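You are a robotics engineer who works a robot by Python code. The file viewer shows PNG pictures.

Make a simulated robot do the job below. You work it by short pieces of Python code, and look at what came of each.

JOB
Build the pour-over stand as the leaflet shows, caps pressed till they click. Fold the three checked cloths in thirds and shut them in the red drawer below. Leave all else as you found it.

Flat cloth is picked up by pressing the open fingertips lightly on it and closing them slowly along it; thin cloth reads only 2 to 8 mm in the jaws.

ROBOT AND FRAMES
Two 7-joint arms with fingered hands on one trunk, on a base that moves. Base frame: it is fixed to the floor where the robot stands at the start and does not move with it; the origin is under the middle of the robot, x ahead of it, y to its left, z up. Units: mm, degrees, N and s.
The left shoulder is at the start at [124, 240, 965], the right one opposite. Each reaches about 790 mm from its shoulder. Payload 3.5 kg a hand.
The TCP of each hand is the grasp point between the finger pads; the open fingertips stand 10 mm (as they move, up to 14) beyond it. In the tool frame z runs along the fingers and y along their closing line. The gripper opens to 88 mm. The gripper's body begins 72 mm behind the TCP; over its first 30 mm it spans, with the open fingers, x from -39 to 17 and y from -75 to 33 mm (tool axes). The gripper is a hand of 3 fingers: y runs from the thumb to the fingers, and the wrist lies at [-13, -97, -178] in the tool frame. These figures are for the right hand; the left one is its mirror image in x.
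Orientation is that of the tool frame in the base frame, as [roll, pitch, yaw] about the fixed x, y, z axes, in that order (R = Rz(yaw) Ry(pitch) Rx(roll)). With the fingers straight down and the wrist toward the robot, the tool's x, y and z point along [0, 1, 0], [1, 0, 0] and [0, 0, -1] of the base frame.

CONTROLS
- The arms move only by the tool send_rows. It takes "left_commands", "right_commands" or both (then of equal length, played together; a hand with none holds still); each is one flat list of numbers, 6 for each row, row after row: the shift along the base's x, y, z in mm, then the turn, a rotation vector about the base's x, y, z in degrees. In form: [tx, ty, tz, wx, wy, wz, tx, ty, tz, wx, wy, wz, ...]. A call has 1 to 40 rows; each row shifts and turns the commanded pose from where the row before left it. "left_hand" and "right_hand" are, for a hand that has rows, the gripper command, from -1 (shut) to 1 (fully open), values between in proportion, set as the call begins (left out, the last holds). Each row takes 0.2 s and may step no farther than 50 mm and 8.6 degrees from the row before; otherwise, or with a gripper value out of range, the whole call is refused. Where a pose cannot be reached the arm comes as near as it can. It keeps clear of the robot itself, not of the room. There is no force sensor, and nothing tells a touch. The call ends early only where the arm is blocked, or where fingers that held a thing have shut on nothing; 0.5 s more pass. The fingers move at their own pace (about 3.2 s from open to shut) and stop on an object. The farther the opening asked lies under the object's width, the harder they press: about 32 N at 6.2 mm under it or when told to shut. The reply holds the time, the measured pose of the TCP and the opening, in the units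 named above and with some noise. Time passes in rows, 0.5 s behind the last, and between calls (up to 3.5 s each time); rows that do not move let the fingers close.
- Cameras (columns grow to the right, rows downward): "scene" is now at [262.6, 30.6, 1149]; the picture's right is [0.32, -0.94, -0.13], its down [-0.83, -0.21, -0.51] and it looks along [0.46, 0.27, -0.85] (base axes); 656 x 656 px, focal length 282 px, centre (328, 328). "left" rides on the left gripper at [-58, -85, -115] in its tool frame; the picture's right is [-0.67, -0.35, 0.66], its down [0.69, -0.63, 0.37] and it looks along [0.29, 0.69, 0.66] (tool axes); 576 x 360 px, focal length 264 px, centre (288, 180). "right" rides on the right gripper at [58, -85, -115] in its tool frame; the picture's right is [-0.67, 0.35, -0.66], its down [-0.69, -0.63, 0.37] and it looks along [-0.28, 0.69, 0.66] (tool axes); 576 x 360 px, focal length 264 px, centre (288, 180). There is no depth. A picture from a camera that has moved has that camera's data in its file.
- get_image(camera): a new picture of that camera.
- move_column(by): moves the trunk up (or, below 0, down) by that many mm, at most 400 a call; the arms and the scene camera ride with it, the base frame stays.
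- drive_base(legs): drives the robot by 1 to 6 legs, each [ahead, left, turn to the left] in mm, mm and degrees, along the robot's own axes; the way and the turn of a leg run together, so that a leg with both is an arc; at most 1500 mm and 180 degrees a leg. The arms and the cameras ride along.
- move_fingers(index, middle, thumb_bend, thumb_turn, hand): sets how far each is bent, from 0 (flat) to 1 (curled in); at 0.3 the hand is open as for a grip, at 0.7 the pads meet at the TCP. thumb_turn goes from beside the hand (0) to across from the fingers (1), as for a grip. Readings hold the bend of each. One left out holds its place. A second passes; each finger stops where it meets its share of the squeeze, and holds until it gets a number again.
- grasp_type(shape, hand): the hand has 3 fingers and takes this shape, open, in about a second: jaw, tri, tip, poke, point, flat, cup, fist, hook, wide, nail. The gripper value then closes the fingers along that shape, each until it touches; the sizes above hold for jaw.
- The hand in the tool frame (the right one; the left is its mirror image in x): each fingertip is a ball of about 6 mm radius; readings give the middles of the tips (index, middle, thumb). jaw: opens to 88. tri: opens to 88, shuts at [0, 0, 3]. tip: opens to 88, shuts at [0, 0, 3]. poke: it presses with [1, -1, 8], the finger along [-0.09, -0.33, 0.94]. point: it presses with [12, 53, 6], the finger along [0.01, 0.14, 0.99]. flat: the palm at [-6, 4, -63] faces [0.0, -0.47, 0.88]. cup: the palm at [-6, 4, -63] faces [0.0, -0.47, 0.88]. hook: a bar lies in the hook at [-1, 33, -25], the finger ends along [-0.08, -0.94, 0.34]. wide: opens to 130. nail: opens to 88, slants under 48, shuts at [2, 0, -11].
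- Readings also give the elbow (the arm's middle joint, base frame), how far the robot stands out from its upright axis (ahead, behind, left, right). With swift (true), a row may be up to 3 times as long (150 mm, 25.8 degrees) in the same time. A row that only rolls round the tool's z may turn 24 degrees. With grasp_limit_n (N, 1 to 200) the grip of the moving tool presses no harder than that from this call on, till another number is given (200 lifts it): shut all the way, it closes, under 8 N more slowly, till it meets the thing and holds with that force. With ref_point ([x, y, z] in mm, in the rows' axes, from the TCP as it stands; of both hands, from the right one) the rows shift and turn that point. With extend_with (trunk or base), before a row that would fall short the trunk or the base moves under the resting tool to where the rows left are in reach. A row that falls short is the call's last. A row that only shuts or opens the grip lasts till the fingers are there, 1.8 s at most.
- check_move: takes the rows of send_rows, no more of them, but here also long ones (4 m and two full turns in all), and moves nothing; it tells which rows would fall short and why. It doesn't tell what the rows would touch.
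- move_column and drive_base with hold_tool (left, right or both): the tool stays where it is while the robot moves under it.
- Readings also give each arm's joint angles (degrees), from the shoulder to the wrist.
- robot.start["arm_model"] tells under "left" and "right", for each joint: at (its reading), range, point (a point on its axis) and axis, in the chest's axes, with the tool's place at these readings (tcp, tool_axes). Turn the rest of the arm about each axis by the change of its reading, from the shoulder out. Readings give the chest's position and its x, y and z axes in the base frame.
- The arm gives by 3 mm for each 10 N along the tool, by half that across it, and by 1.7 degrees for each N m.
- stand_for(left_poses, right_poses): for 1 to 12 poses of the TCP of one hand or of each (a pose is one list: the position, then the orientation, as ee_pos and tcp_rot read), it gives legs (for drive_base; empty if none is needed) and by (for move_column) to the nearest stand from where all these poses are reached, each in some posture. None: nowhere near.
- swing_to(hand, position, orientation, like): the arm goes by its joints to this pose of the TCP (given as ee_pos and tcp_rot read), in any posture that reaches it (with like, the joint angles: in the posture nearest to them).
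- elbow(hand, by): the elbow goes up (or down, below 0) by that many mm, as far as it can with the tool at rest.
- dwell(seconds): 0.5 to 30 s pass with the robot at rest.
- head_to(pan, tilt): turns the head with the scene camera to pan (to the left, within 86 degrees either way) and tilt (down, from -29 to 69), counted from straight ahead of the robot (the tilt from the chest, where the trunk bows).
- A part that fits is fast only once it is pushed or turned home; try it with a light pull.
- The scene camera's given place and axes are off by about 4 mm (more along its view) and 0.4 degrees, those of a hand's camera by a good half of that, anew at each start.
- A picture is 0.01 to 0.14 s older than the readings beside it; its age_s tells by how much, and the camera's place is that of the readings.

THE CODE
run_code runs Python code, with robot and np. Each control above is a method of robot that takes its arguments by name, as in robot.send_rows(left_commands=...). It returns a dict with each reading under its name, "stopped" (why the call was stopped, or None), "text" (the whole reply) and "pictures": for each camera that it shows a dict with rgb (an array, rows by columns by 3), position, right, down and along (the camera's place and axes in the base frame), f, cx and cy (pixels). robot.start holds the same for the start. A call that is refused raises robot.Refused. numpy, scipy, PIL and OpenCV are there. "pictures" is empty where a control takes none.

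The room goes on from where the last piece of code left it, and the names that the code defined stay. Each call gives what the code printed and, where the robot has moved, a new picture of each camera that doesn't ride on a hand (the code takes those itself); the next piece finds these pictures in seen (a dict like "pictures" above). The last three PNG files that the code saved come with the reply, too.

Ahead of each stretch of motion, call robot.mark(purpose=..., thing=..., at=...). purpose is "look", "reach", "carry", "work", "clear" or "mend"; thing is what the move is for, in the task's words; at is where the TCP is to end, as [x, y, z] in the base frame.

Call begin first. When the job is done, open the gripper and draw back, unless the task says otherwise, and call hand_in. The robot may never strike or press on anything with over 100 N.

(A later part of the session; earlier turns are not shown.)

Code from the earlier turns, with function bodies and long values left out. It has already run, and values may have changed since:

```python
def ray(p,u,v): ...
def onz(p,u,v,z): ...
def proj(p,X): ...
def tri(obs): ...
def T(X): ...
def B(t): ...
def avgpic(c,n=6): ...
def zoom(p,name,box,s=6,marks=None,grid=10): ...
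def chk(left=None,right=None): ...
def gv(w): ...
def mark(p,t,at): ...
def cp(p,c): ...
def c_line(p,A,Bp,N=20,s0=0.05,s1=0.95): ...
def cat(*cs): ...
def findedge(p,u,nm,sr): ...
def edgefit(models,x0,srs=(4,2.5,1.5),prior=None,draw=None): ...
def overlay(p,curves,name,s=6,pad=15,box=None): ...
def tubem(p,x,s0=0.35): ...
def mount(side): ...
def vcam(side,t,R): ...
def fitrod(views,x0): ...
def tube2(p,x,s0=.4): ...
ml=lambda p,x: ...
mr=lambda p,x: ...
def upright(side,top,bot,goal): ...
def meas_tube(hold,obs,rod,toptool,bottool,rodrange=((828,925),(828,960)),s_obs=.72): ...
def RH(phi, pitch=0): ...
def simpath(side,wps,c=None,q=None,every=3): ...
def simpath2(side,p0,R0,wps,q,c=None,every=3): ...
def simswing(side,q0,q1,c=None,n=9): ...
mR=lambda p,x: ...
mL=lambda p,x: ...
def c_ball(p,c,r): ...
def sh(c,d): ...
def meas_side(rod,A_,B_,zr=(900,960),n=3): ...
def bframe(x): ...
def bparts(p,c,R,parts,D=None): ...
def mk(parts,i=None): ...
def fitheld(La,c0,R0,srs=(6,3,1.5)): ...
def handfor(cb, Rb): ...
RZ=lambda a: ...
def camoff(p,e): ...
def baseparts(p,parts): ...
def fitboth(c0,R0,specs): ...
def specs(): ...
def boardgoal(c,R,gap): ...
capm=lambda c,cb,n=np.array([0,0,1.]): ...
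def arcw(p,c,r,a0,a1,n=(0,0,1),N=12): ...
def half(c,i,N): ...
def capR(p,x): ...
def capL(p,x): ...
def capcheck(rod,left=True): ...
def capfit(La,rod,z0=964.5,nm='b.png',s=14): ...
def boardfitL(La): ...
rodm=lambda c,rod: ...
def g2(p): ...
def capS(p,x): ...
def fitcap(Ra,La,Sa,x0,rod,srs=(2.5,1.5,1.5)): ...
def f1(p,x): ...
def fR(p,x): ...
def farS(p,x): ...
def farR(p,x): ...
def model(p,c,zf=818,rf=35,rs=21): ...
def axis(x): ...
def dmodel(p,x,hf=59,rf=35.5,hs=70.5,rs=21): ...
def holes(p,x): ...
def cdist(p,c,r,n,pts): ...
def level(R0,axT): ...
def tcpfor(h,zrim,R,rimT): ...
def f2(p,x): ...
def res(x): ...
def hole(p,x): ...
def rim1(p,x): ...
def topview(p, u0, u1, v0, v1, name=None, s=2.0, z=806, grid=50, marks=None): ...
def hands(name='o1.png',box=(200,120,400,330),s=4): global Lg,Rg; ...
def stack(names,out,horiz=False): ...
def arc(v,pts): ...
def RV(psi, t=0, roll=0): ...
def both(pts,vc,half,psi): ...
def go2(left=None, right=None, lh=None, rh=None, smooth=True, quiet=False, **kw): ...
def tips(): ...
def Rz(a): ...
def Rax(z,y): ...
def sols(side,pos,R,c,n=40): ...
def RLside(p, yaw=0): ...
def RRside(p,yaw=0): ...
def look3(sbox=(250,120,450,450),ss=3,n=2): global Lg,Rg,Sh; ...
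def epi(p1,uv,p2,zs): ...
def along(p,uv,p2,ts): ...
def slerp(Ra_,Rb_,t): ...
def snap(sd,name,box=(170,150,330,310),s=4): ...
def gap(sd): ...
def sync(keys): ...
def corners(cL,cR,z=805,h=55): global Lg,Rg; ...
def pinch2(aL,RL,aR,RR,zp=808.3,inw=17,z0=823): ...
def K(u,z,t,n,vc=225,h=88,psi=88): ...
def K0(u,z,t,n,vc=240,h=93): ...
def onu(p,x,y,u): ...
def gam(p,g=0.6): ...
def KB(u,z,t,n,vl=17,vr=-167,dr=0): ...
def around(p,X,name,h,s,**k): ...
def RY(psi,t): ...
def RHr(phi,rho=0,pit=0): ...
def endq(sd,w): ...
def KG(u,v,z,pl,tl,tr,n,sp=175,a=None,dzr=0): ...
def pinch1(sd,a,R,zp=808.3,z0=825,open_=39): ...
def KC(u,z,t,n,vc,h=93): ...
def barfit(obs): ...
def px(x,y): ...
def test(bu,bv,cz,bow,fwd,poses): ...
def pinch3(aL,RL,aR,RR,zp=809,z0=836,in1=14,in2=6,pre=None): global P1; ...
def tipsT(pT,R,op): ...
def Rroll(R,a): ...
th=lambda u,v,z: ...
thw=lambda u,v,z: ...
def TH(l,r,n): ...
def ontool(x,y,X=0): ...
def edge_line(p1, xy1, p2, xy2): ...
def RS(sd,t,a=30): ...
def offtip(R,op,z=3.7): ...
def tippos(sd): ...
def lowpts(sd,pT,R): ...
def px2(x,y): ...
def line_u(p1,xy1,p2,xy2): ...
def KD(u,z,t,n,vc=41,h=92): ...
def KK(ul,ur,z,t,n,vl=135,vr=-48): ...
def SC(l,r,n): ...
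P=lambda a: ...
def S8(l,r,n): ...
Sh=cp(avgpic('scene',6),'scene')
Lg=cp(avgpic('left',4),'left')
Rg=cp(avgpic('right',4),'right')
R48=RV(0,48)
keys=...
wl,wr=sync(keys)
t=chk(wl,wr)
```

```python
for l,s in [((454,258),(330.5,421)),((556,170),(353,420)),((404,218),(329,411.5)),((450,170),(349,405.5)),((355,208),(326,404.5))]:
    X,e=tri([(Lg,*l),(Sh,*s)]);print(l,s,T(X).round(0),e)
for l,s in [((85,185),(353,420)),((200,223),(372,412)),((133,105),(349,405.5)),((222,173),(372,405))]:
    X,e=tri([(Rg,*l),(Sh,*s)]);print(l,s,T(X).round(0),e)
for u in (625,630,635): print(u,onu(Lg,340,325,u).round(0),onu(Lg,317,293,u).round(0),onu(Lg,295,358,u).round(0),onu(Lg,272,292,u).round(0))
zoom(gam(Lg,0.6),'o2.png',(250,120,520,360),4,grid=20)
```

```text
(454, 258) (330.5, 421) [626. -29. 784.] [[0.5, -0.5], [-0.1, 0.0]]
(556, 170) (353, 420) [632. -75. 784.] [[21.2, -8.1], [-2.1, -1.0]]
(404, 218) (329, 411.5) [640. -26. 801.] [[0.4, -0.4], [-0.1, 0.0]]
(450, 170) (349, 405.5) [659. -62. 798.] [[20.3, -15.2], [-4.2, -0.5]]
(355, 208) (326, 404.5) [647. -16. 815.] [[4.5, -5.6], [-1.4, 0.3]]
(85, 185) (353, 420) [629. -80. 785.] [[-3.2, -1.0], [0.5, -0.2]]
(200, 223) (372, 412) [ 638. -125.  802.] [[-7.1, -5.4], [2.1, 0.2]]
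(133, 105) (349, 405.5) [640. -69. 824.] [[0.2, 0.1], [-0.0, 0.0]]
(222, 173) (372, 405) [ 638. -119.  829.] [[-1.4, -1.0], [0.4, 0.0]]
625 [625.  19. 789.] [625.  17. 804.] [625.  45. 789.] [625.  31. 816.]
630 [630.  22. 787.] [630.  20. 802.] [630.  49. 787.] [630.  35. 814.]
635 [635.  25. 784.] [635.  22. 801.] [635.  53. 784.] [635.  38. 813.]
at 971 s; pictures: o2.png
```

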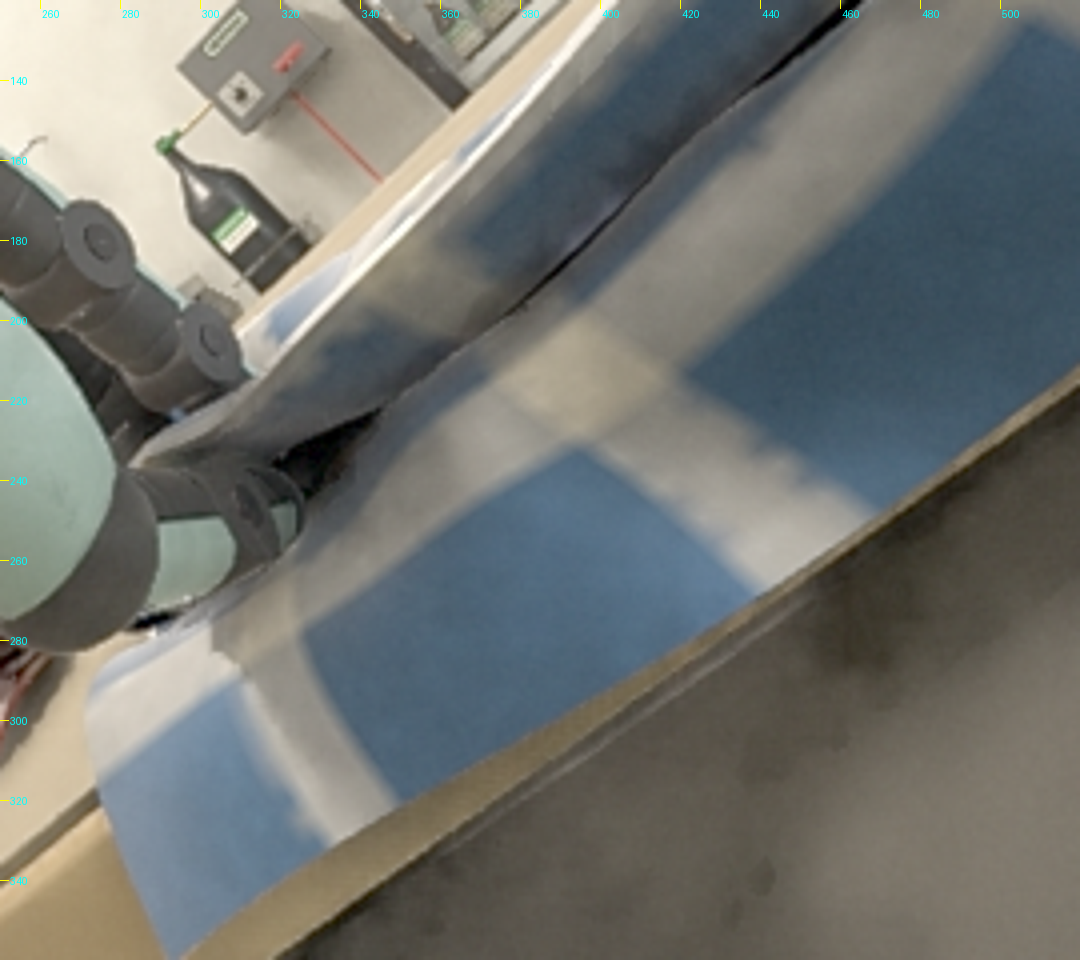

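```python
RP=[646,-165.3,826]
keys=[([683,19.6,819.8],R48,RP,R48,2),([677,19.6,826],R48,RP,R48,1),([668,19.6,827],R48,RP,R48,2)]
wl,wr=sync(keys)
mark('mend','blue cloth',B([622,19.6,832]))
go2(wl,None,smooth=False,quiet=True)
keys=[([668,19.6,832],R48,None,None,3),([666,19.6,832.5],R48,None,None,2),([622,19.6,832],R48,None,None,4)]
wl,wr=sync(keys)
go2(wl,None,lh=gv(36),smooth=False)
print([tippos(s) for s in('left','right')])
look3((270,350,430,450),7)
```

```text
left T [620.21  21.49 831.8 ] rpy [132.    0.2 102.9] grip 34.5 q [ 37.  27. -65. 107. -22. -91. 114.] elbow [337. 310. 894.]
right T [ 644.7  -163.58  826.  ] rpy [132.1  -0.1 103.2] grip 0.0 q [ 32.  42. -59. 110. -24. -77. 115.] elbow [ 312. -427.  922.]
t 974.9 base [112.3  -23.05] 12.8 chest [133.8, 9.5, 1139.7]
[[array([639.3,  15.7, 847.2]), array([637.7,  31.6, 846.7]), array([605.2,  22.4, 810.8])], [array([ 648. , -158.6,  824.3]), array([ 649.6, -173.2,  823.7]), array([ 638.8, -163.7,  812.9])]]
at 975 s; pictures: scene, o1.png, o2.png
```

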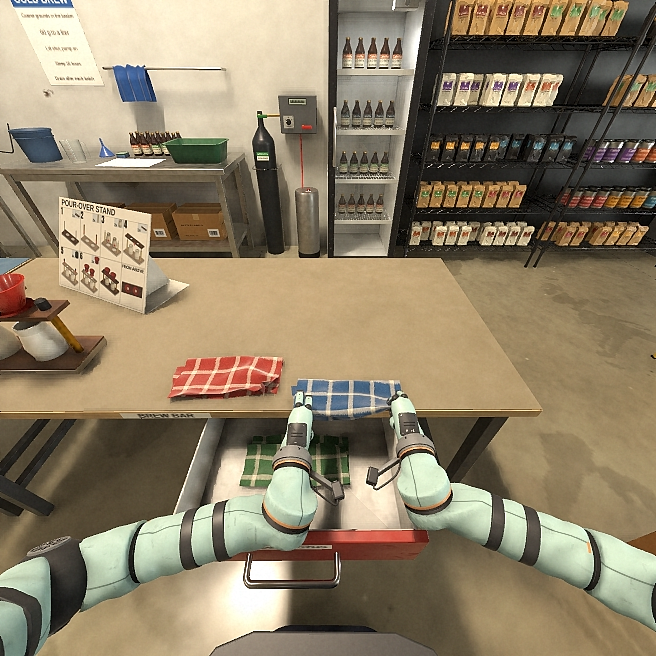

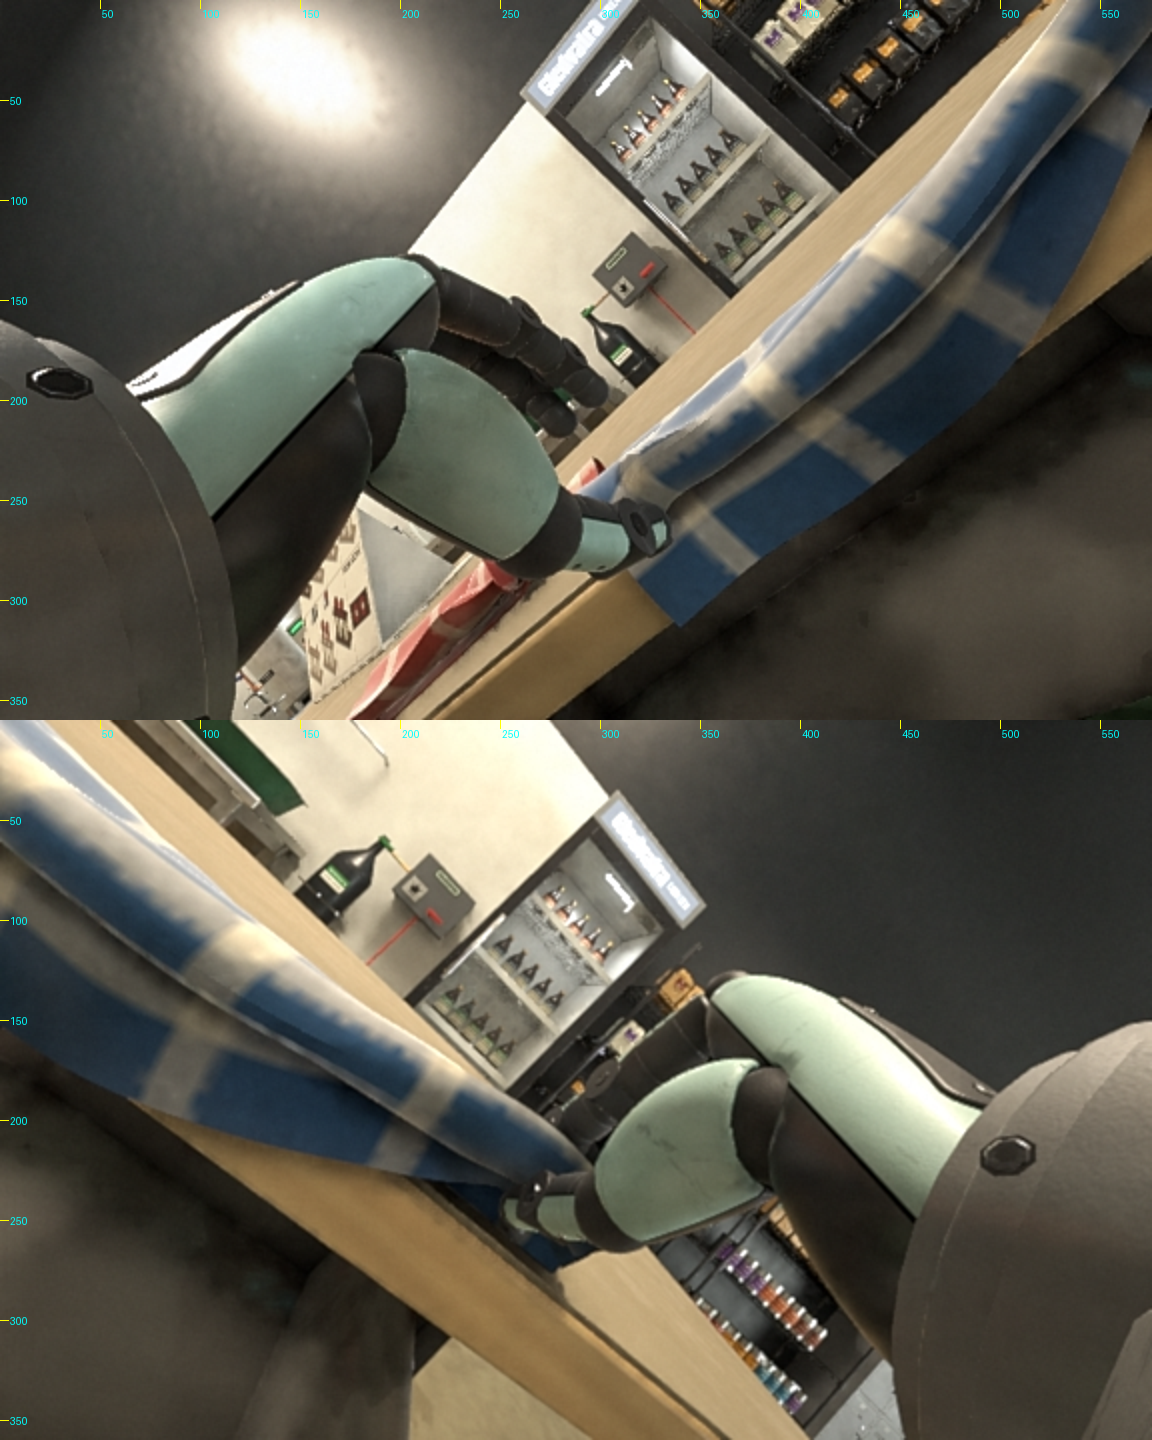

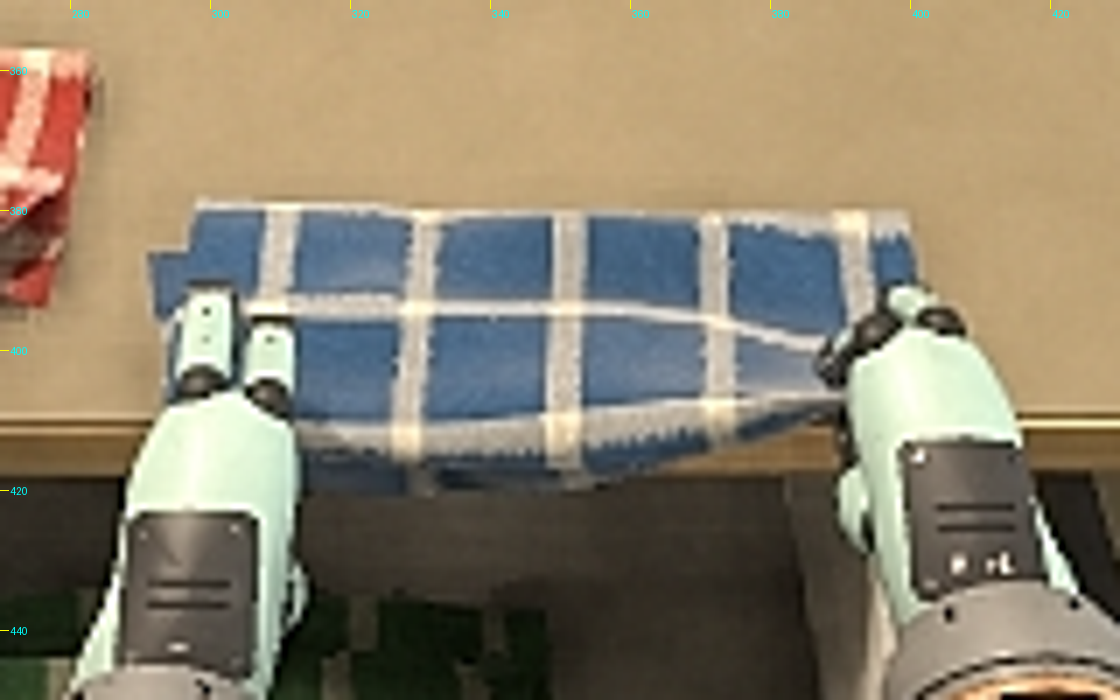

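```python
for l,s in [((446,234),(330.5,420.5)),((520,168),(353,419.7)),((395,205),(328.5,415.5)),((470,140),(350.5,415.5))]:
    X,e=tri([(Lg,*l),(Sh,*s)]);print(l,s,T(X).round(0),e)
X,e=tri([(Lg,520,168),(Rg,82,192)]);print(T(X).round(0),e)
X,e=tri([(Lg,470,140),(Rg,103,133)]);print(T(X).round(0),e)
for u in (625,630,635,640): print(u,onu(Lg,375,282,u).round(0),onu(Lg,340,313,u).round(0),onu(Lg,446,234,u).round(0),onu(Lg,345,257,u).round(0))
zoom(gam(Lg,0.6),'o2.png',(270,120,540,330),4,grid=20)
```

```text
(446, 234) (330.5, 420.5) [634. -30. 774.] [[-1.1, 0.9], [0.3, -0.0]]
(520, 168) (353, 419.7) [634. -79. 779.] [[1.4, -0.7], [-0.3, -0.1]]
(395, 205) (328.5, 415.5) [627. -24. 806.] [[1.0, -1.0], [-0.4, 0.0]]
(470, 140) (350.5, 415.5) [627. -71. 807.] [[1.7, -1.1], [-0.4, -0.1]]
[639. -80. 777.] [[-0.8, -0.6], [-0.9, 0.7]]
[629. -71. 807.] [[-0.3, -0.2], [-0.4, 0.3]]
625 [625.  15. 781.] [625.  45. 779.] [625. -31. 779.] [625.  18. 802.]
630 [630.  17. 779.] [630.  48. 776.] [630. -31. 776.] [630.  20. 801.]
635 [635.  19. 776.] [635.  50. 774.] [635. -31. 774.] [635.  21. 799.]
640 [640.  20. 774.] [640.  53. 772.] [640. -31. 772.] [640.  23. 798.]
at 975 s; pictures: o2.png
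```

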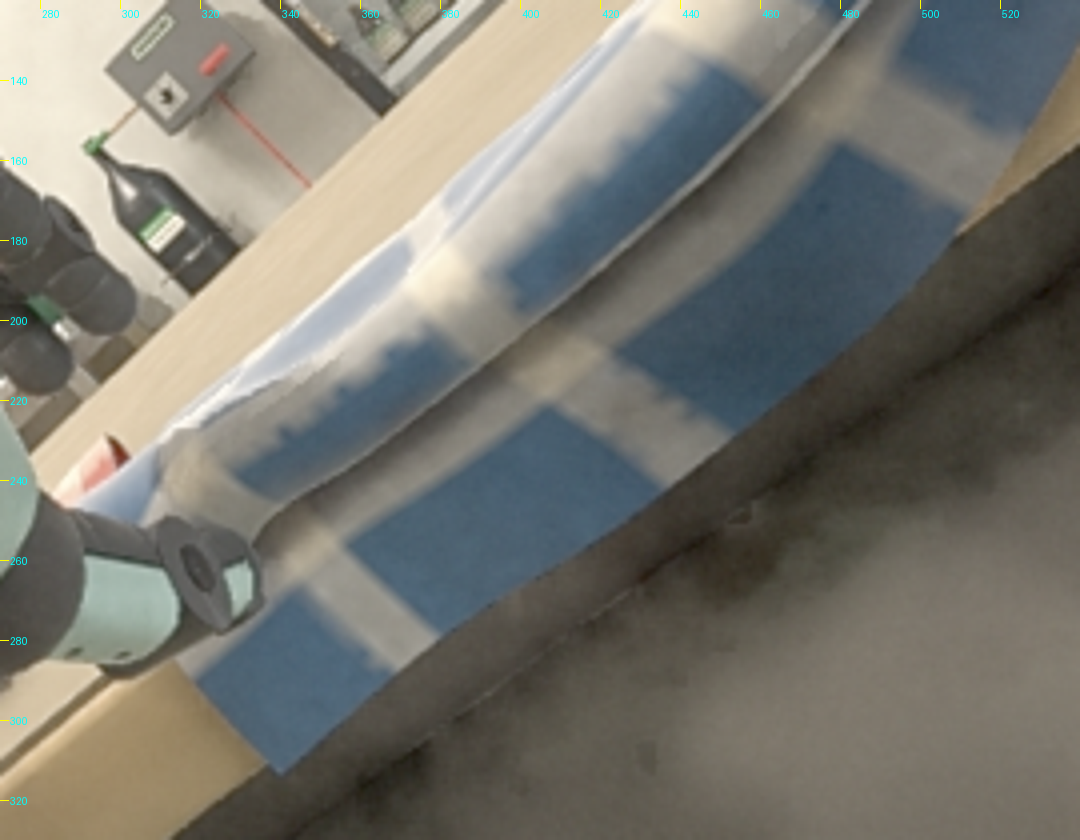

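```python
Sh=cp(avgpic('scene',6),'scene');Rg=cp(avgpic('right',4),'right')
for x in (310,330,351,372,389):
    print(x,[T(onz(Sh,x,y,z)).round(0).tolist() for y,z in ((379.5,810),(394,812),(412.5,814))])
print([proj(Sh,B(t)).round(1) for t in tippos('right')],[proj(Rg,B(t)).round(1) for t in tippos('right')])
X,e=tri([(Sh,372,408),(Rg,224,180)]);print(T(X).round(0),e)
zoom(Sh,'o1.png',(350,370,420,425),14,grid=10,marks=[proj(Sh,B(t)) for t in tippos('right')])
zoom(gam(Rg,0.5),'o2.png',(170,150,330,290),7,grid=20,marks=[proj(Rg,B(t)) for t in tippos('right')])
```

```text
310 [[723.0, 20.0, 810.0], [679.0, 18.0, 812.0], [629.0, 15.0, 814.0]]
330 [[723.0, -28.0, 810.0], [679.0, -28.0, 812.0], [629.0, -28.0, 814.0]]
351 [[723.0, -79.0, 810.0], [679.0, -76.0, 812.0], [629.0, -73.0, 814.0]]
372 [[723.0, -130.0, 810.0], [679.0, -125.0, 812.0], [629.0, -119.0, 814.0]]
389 [[723.0, -171.0, 810.0], [679.0, -164.0, 812.0], [629.0, -155.0, 814.0]]
[array([389.8, 402.3]), array([396.3, 401.9]), array([392., 409.])] [array([266.5, 221. ]), array([281.9, 236.1]), array([261.5, 246.3])]
[ 632. -120.  826.] [[1.0, 0.0], [-3.5, -2.6]]
at 975 s; pictures: o1.png, o2.png
```

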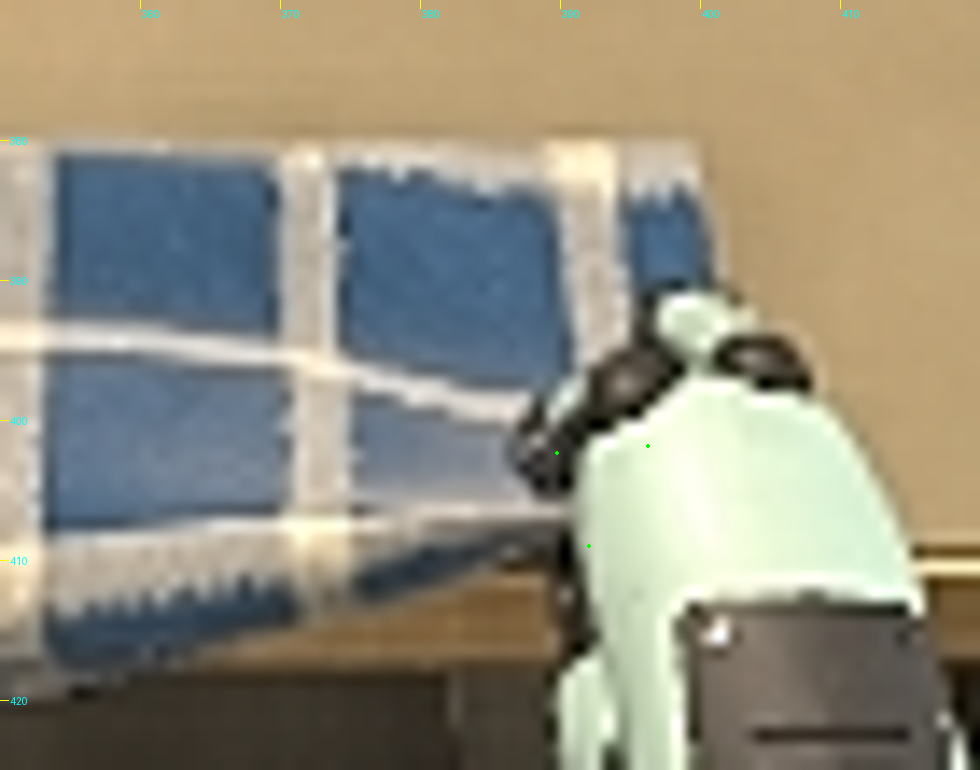

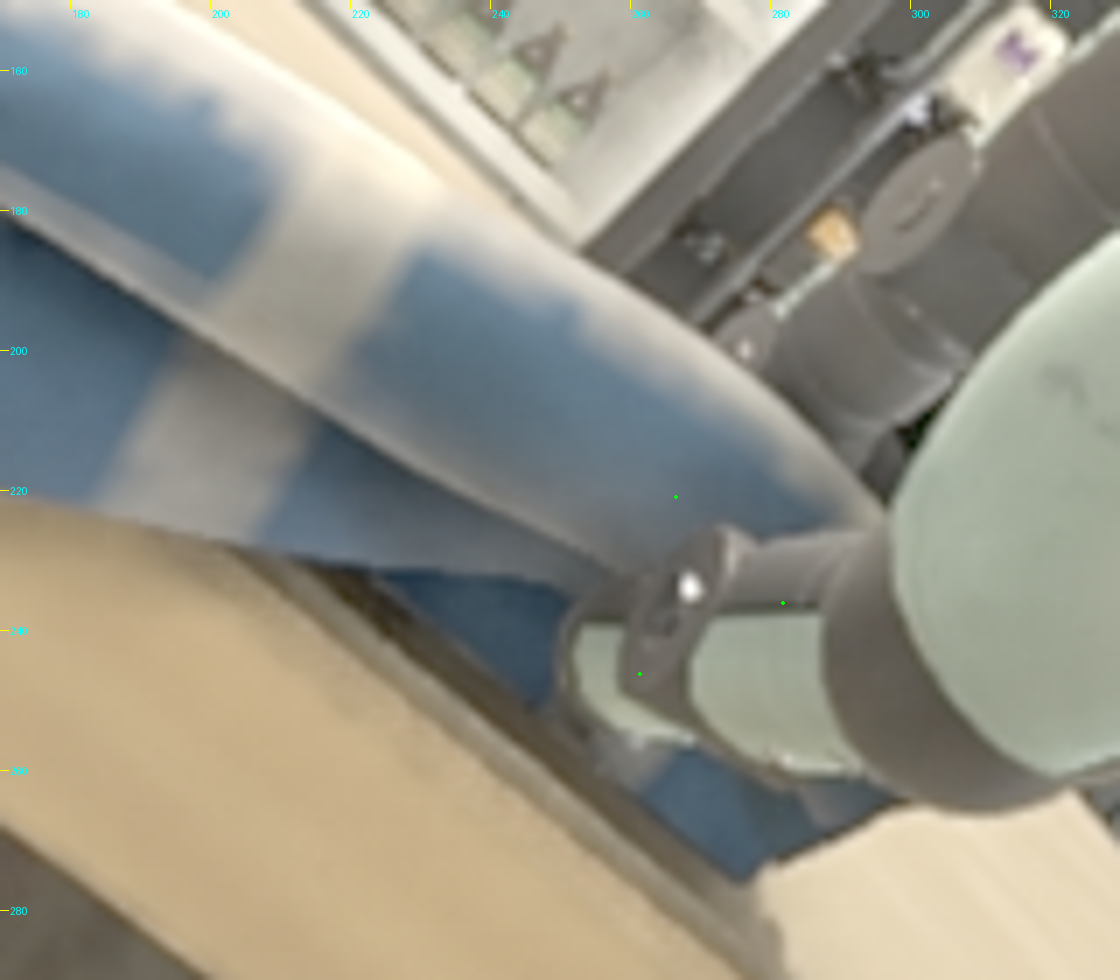

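```python
R44=RV(0,44)
of=T(R44@np.array([0,42,3.0]));ot=T(R44@np.array([0,-42,3.0]));print(of,ot)
def FL(u,z,n,v=19.6): return (np.array([u,v,z])-of,R44,None,None,n)
keys=[FL(660,846,3),FL(668,835,3),FL(686,828,2),FL(686,808.8,3),FL(697,808.8,3)]
wl,wr=sync(keys)
t=chk(wl,None)
if 'every row' in t:
    mark('mend','blue cloth',B(np.array([697,19.6,808.8])-of))
    go2(wl,None,lh=gv(72),smooth=False)
    print([tippos(s) for s in('left','right')])
    look3((270,350,430,450),7)
```

```text
[32.3   0.   27.02] [-28.13  -0.   -31.33]
14 every row is in reach
left fingertips at the last pose, as now bent (base frame): [[664.0, 170.0, 795.0], [659.0, 184.0, 795.0], [628.0, 166.0, 762.0]]
left T [662.88  21.31 781.8 ] rpy [135.6   0.  103. ] grip 71.5 q [ 40.  24. -66.  92. -22. -82. 118.] elbow [355. 293. 900.]
right T [ 644.51 -163.53  826.  ] rpy [132.1  -0.2 103.3] grip 0.0 q [ 32.  42. -59. 110. -25. -77. 115.] elbow [ 312. -427.  922.]
t 978.3 base [112.3  -23.05] 12.8 chest [133.4, 9.3, 1139.9]
[[array([695.1,  16.8, 809.2]), array([695.1,  30.7, 808.5]), array([633.4,  21.8, 749.3])], [array([ 647.8, -158.5,  824.3]), array([ 649.5, -173.1,  823.7]), array([ 638.6, -163.6,  812.9])]]
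at 978 s; pictures: scene, o1.png, o2.png
```

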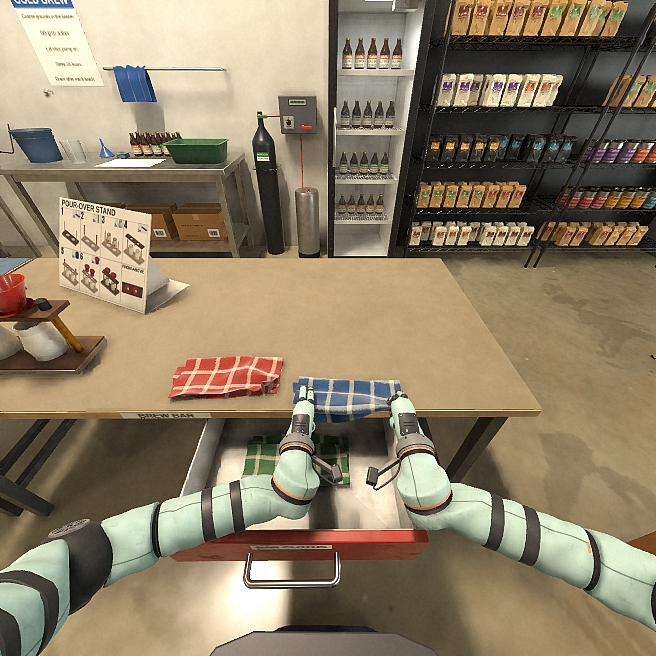

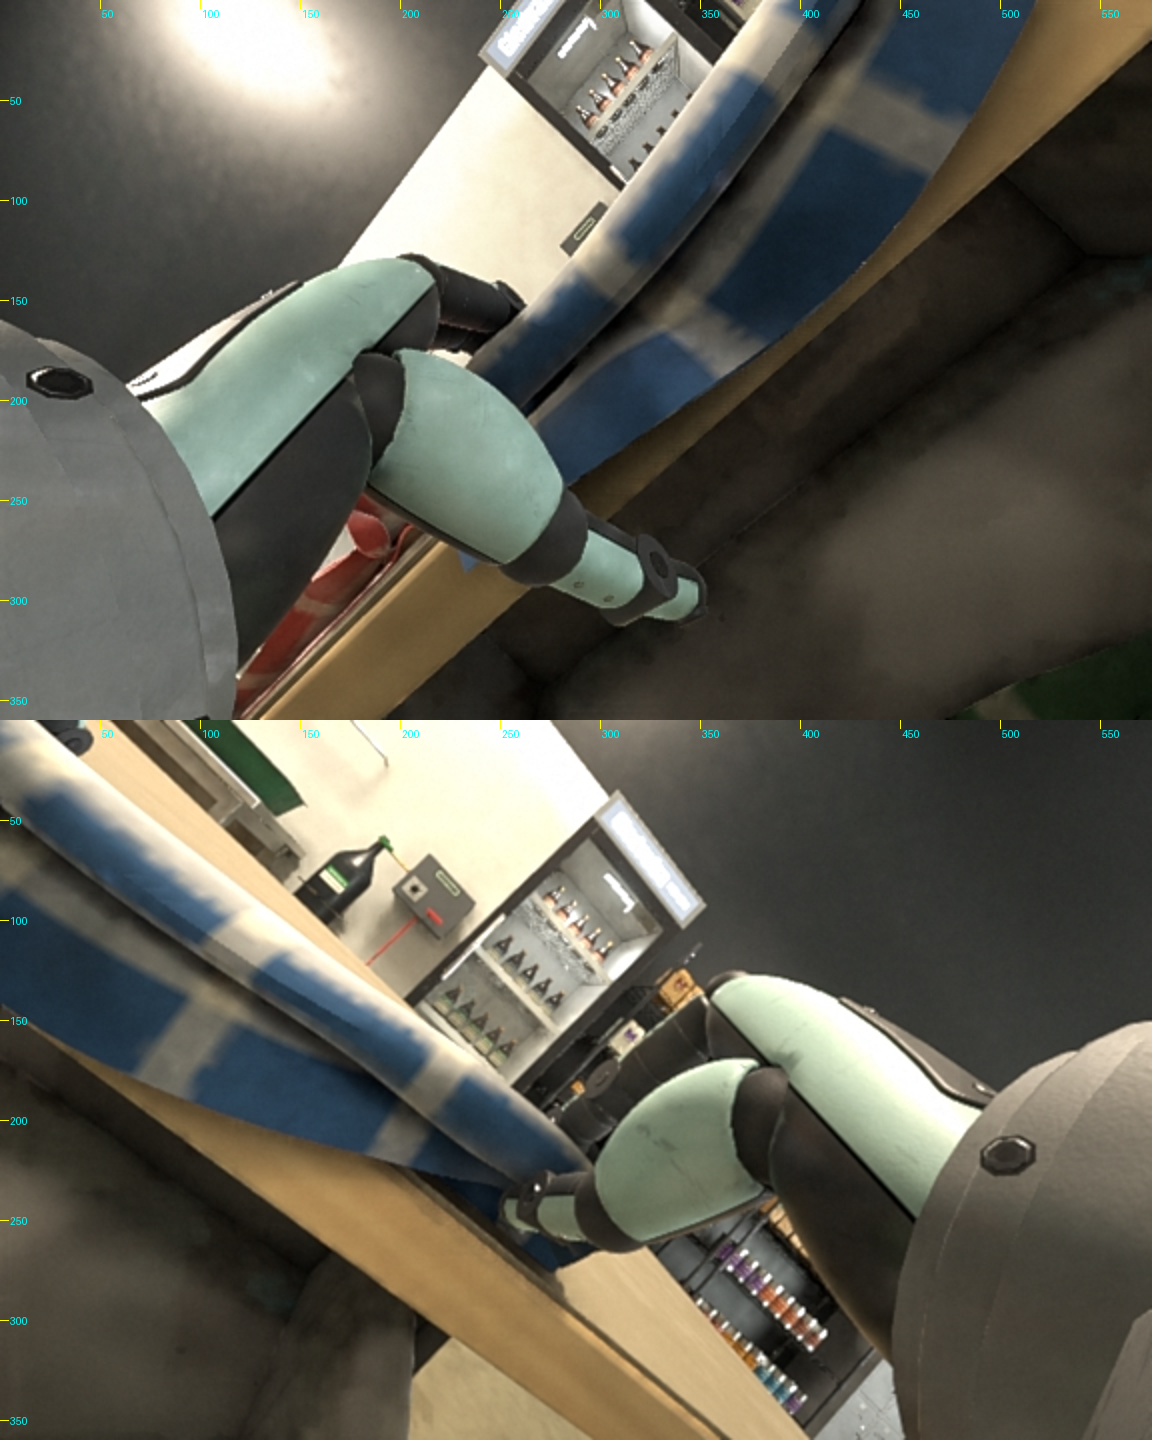

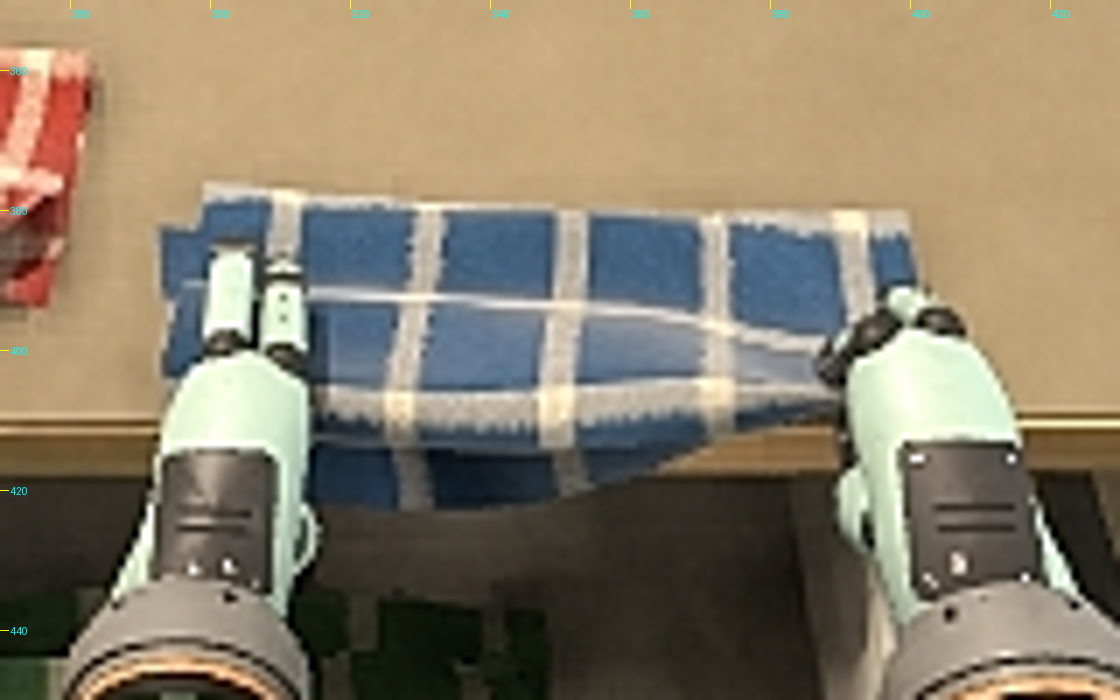

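```python
for l,s in [((373,180),(329.5,422.5)),((474,76),(352,420.5)),((313,148),(327,412)),((392,53),(350,412.5))]:
    X,e=tri([(Lg,*l),(Sh,*s)]);print(l,s,T(X).round(0),e)
for u in (618,622,626,630): print(u,onu(Lg,285,243,u).round(0),onu(Lg,232,286,u).round(0),onu(Lg,373,180,u).round(0))
print(T(Lg['position']))
```

```text
(373, 180) (329.5, 422.5) [624. -27. 783.] [[-0.6, 0.6], [0.1, -0.0]]
(474, 76) (352, 420.5) [628. -76. 786.] [[1.7, -1.1], [-0.2, -0.1]]
(313, 148) (327, 412) [634. -20. 809.] [[1.8, -2.2], [-0.6, 0.1]]
(392, 53) (350, 412.5) [632. -68. 812.] [[7.6, -7.2], [-1.5, -0.4]]
618 [618.  14. 789.] [618.  47. 791.] [618. -28. 784.]
622 [622.  16. 789.] [622.  51. 791.] [622. -28. 784.]
626 [626.  18. 788.] [626.  54. 790.] [626. -27. 783.]
630 [630.  20. 787.] [630.  57. 790.] [630. -27. 782.]
[520.71 -34.22 804.99]
at 978 s; pictures: none, as the robot has not moved
```

```python
def TL(u,z,t,n,op=72,v=19.6):
    R=RV(0,t);return (np.array([u,v,z])-T(R@np.array([0,-op/2-6,3.0])),R,None,None,n)
keys=[TL(637,768,52,3),TL(633,783,55,3),TL(635.5,796,55,2),TL(638.5,805.5,52,2)]
wl,wr=sync(keys)
t=chk(wl,None)
if 'every row' in t:
    mark('mend','blue cloth',B([652,19.6,822]))
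    go2(wl,None,smooth=False)
    print([tippos(s) for s in('left','right')])
    look3((270,350,430,450),7)
```

```text
10 every row is in reach
left fingertips at the last pose, as now bent (base frame): [[670.0, 172.0, 871.0], [667.0, 185.0, 871.0], [617.0, 164.0, 804.0]]
left T [660.93  21.77 839.7 ] rpy [127.9   0.2 103. ] grip 73.6 q [ 41.  26. -65. 100. -26. -86. 117.] elbow [357. 302. 905.]
right T [ 644.72 -163.48  826.1 ] rpy [132.1  -0.1 103.2] grip 0.0 q [ 32.  42. -59. 110. -25. -77. 115.] elbow [ 312. -427.  922.]
t 980.6 base [112.3  -23.05] 12.8 chest [133.8, 9.5, 1140.2]
[[array([689.5,  17.5, 869.1]), array([689.2,  31.2, 870.5]), array([636.1,  22.1, 803.5])], [array([ 648. , -158.5,  824.4]), array([ 649.7, -173.1,  823.8]), array([ 638.8, -163.6,  813. ])]]
at 981 s; pictures: scene, o1.png, o2.png
```

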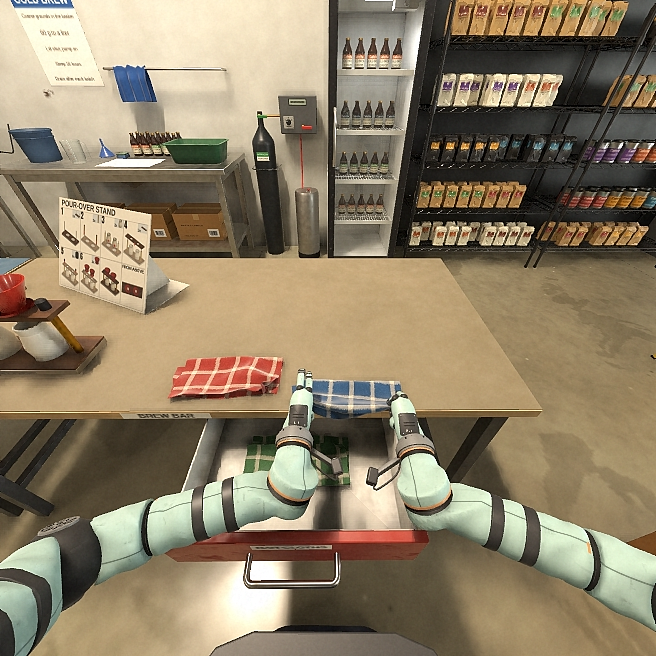

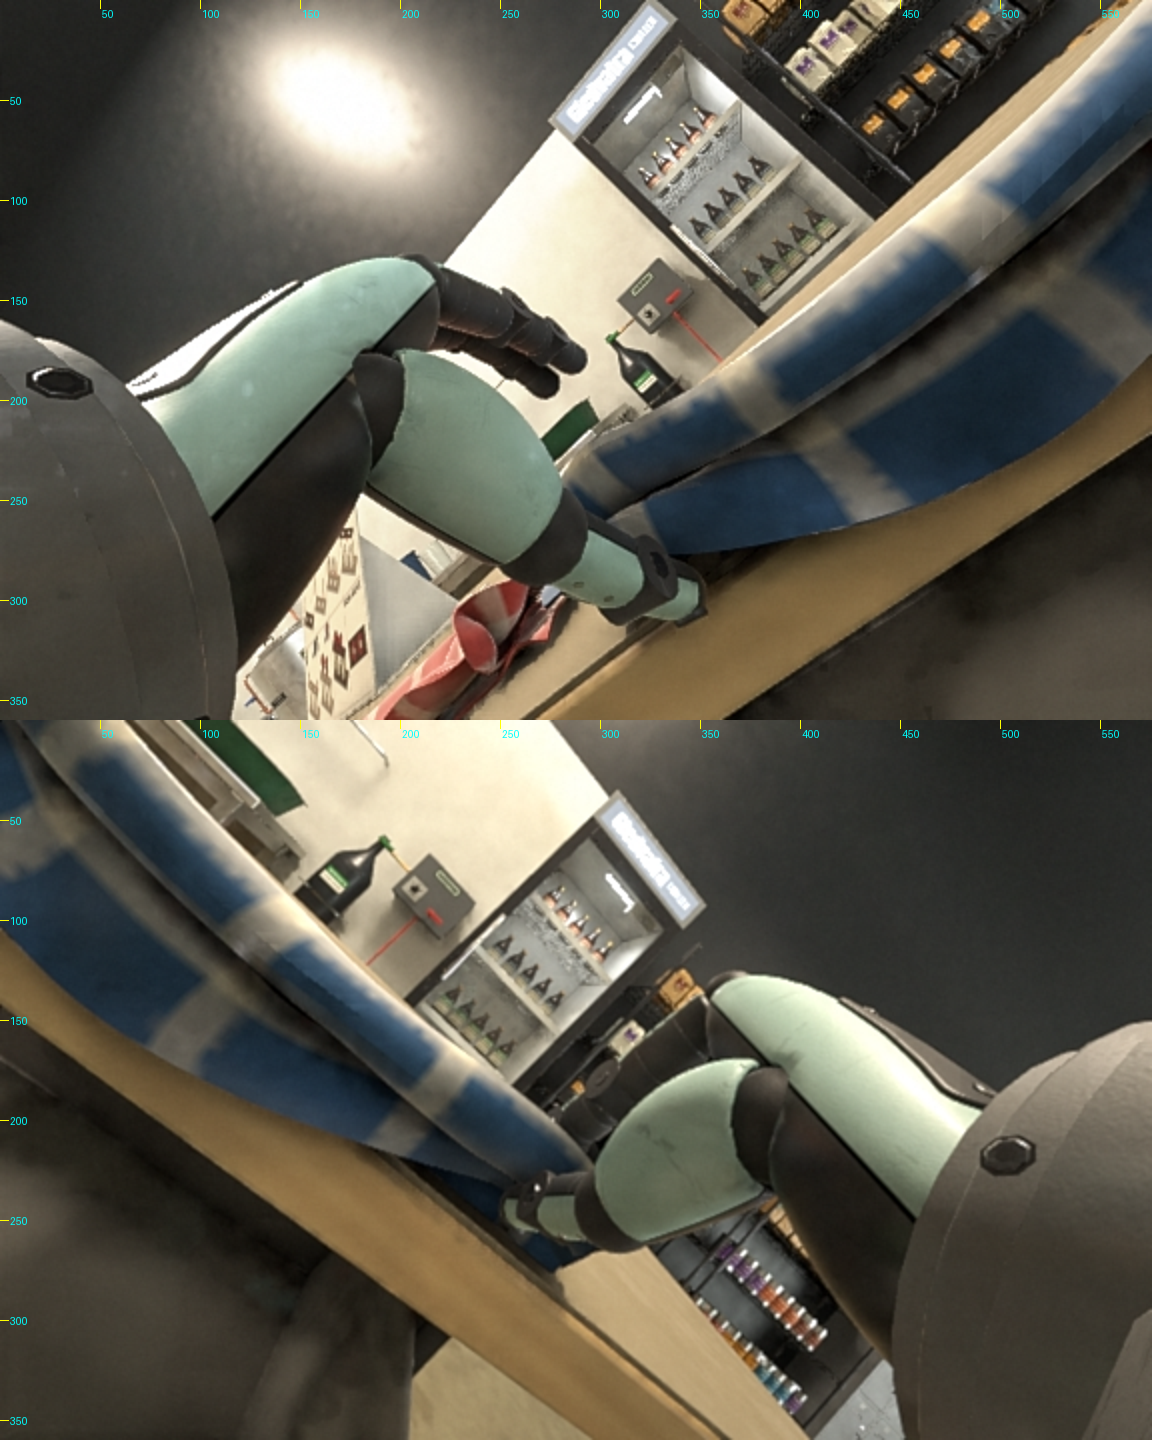

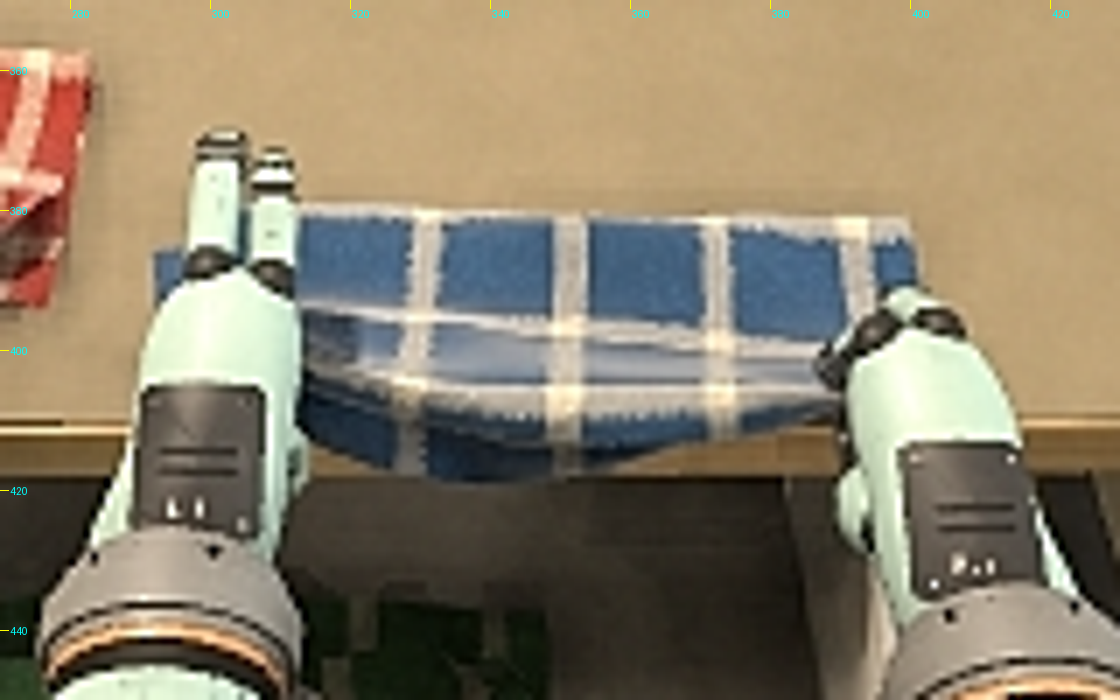

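```python
def onv(p,x,y,v):
    o,d=ray(p,x,y);a=T(o);b=T(o+d*100);dd=b-a;return a+dd*(v-a[1])/dd[1]
for nm,xy in dict(edge1=(335,277),edge2=(320,273),stripe_top=(315,257),crease=(300,250),crease_top=(287,232)).items():
    print(nm,[onv(Lg,*xy,v).round(0).tolist() for v in (10,16,22)])
for l,s in [((442,255),(328.5,418)),((385,210),(328,407))]:
    X,e=tri([(Lg,*l),(Sh,*s)]);print(l,s,T(X).round(0),e)
zoom(gam(Lg,0.5),'o2.png',(250,170,450,330),6,grid=20,marks=[proj(Lg,B(t)) for t in tippos('left')])
```

```text
edge1 [[619.0, 10.0, 818.0], [633.0, 16.0, 814.0], [647.0, 22.0, 811.0]]
edge2 [[611.0, 10.0, 825.0], [624.0, 16.0, 822.0], [637.0, 22.0, 819.0]]
stripe_top [[617.0, 10.0, 829.0], [631.0, 16.0, 827.0], [645.0, 22.0, 825.0]]
crease [[611.0, 10.0, 836.0], [624.0, 16.0, 834.0], [637.0, 22.0, 833.0]]
crease_top [[613.0, 10.0, 844.0], [627.0, 16.0, 844.0], [640.0, 22.0, 844.0]]
(442, 255) (328.5, 418) [626. -25. 798.] [[-0.6, 0.5], [0.1, -0.0]]
(385, 210) (328, 407) [638. -22. 822.] [[2.3, -2.4], [-0.7, 0.1]]
at 981 s; pictures: o2.png
```

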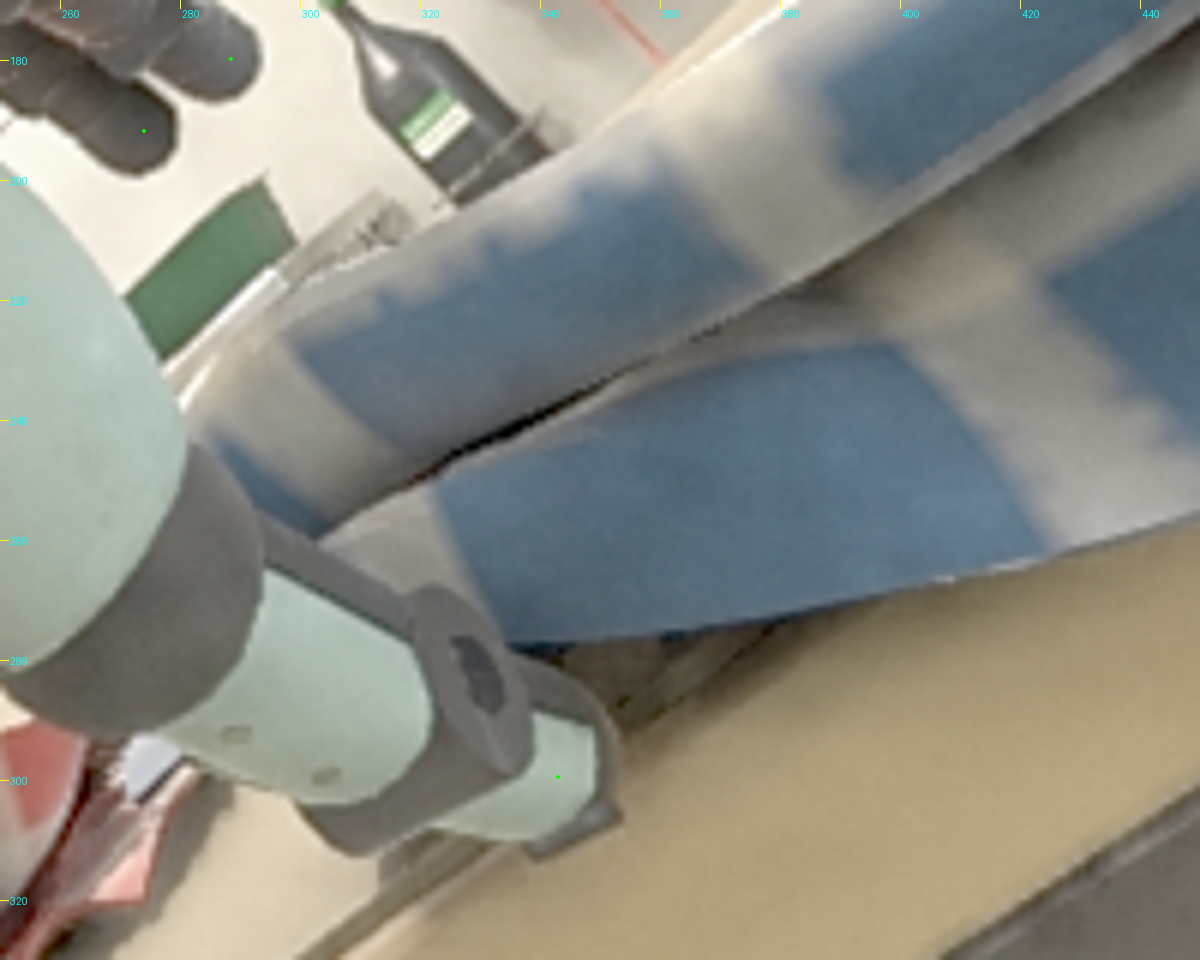

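```python
keys=[TL(636.5,807,49,12,op=4),([644,19.6,821],R48,None,None,3)]
wl,wr=sync(keys)
mark('mend','blue cloth',B([644,19.6,821]))
go2(wl,None,lh=-1,smooth=False,grasp_limit_n=9,quiet=True)
tips()
mark('carry','blue cloth',B([636,19.6,852]))
wl,wr=sync([([636,19.6,852],R48,[636,-164.5,852],R48,4)])
go2(wl,wr,smooth=True)
tips()
look3((270,350,430,450),7)
```

```text
left gap 14.5 [[-4.9, 1.9, 3.2], [9.7, 2.1, 4.6], [-0.4, -12.5, 4.4]]
right gap 15.0 [[5.0, 0.9, 3.6], [-9.6, 1.6, 5.2], [-0.1, -13.7, 4.4]]
left T [635.37  21.35 851.  ] rpy [132.1   0.1 103. ] grip 0.0 q [ 38.  26. -62. 108. -20. -90. 110.] elbow [345. 308. 898.]
right T [ 634.88 -163.45  851.9 ] rpy [132.2  -0.1 103.3] grip 0.0 q [ 31.  43. -57. 117. -21. -80. 111.] elbow [ 309. -433.  924.]
t 986.1 base [112.3  -23.05] 12.8 chest [134.1, 9.5, 1139.9]
left gap 13.6 [[-4.2, 1.9, 3.0], [9.7, 2.1, 4.6], [1.2, -11.6, 3.7]]
right gap 15.0 [[5.0, 0.9, 3.6], [-9.6, 1.6, 5.2], [-0.1, -13.7, 4.4]]
at 986 s; pictures: scene, o1.png, o2.png
```

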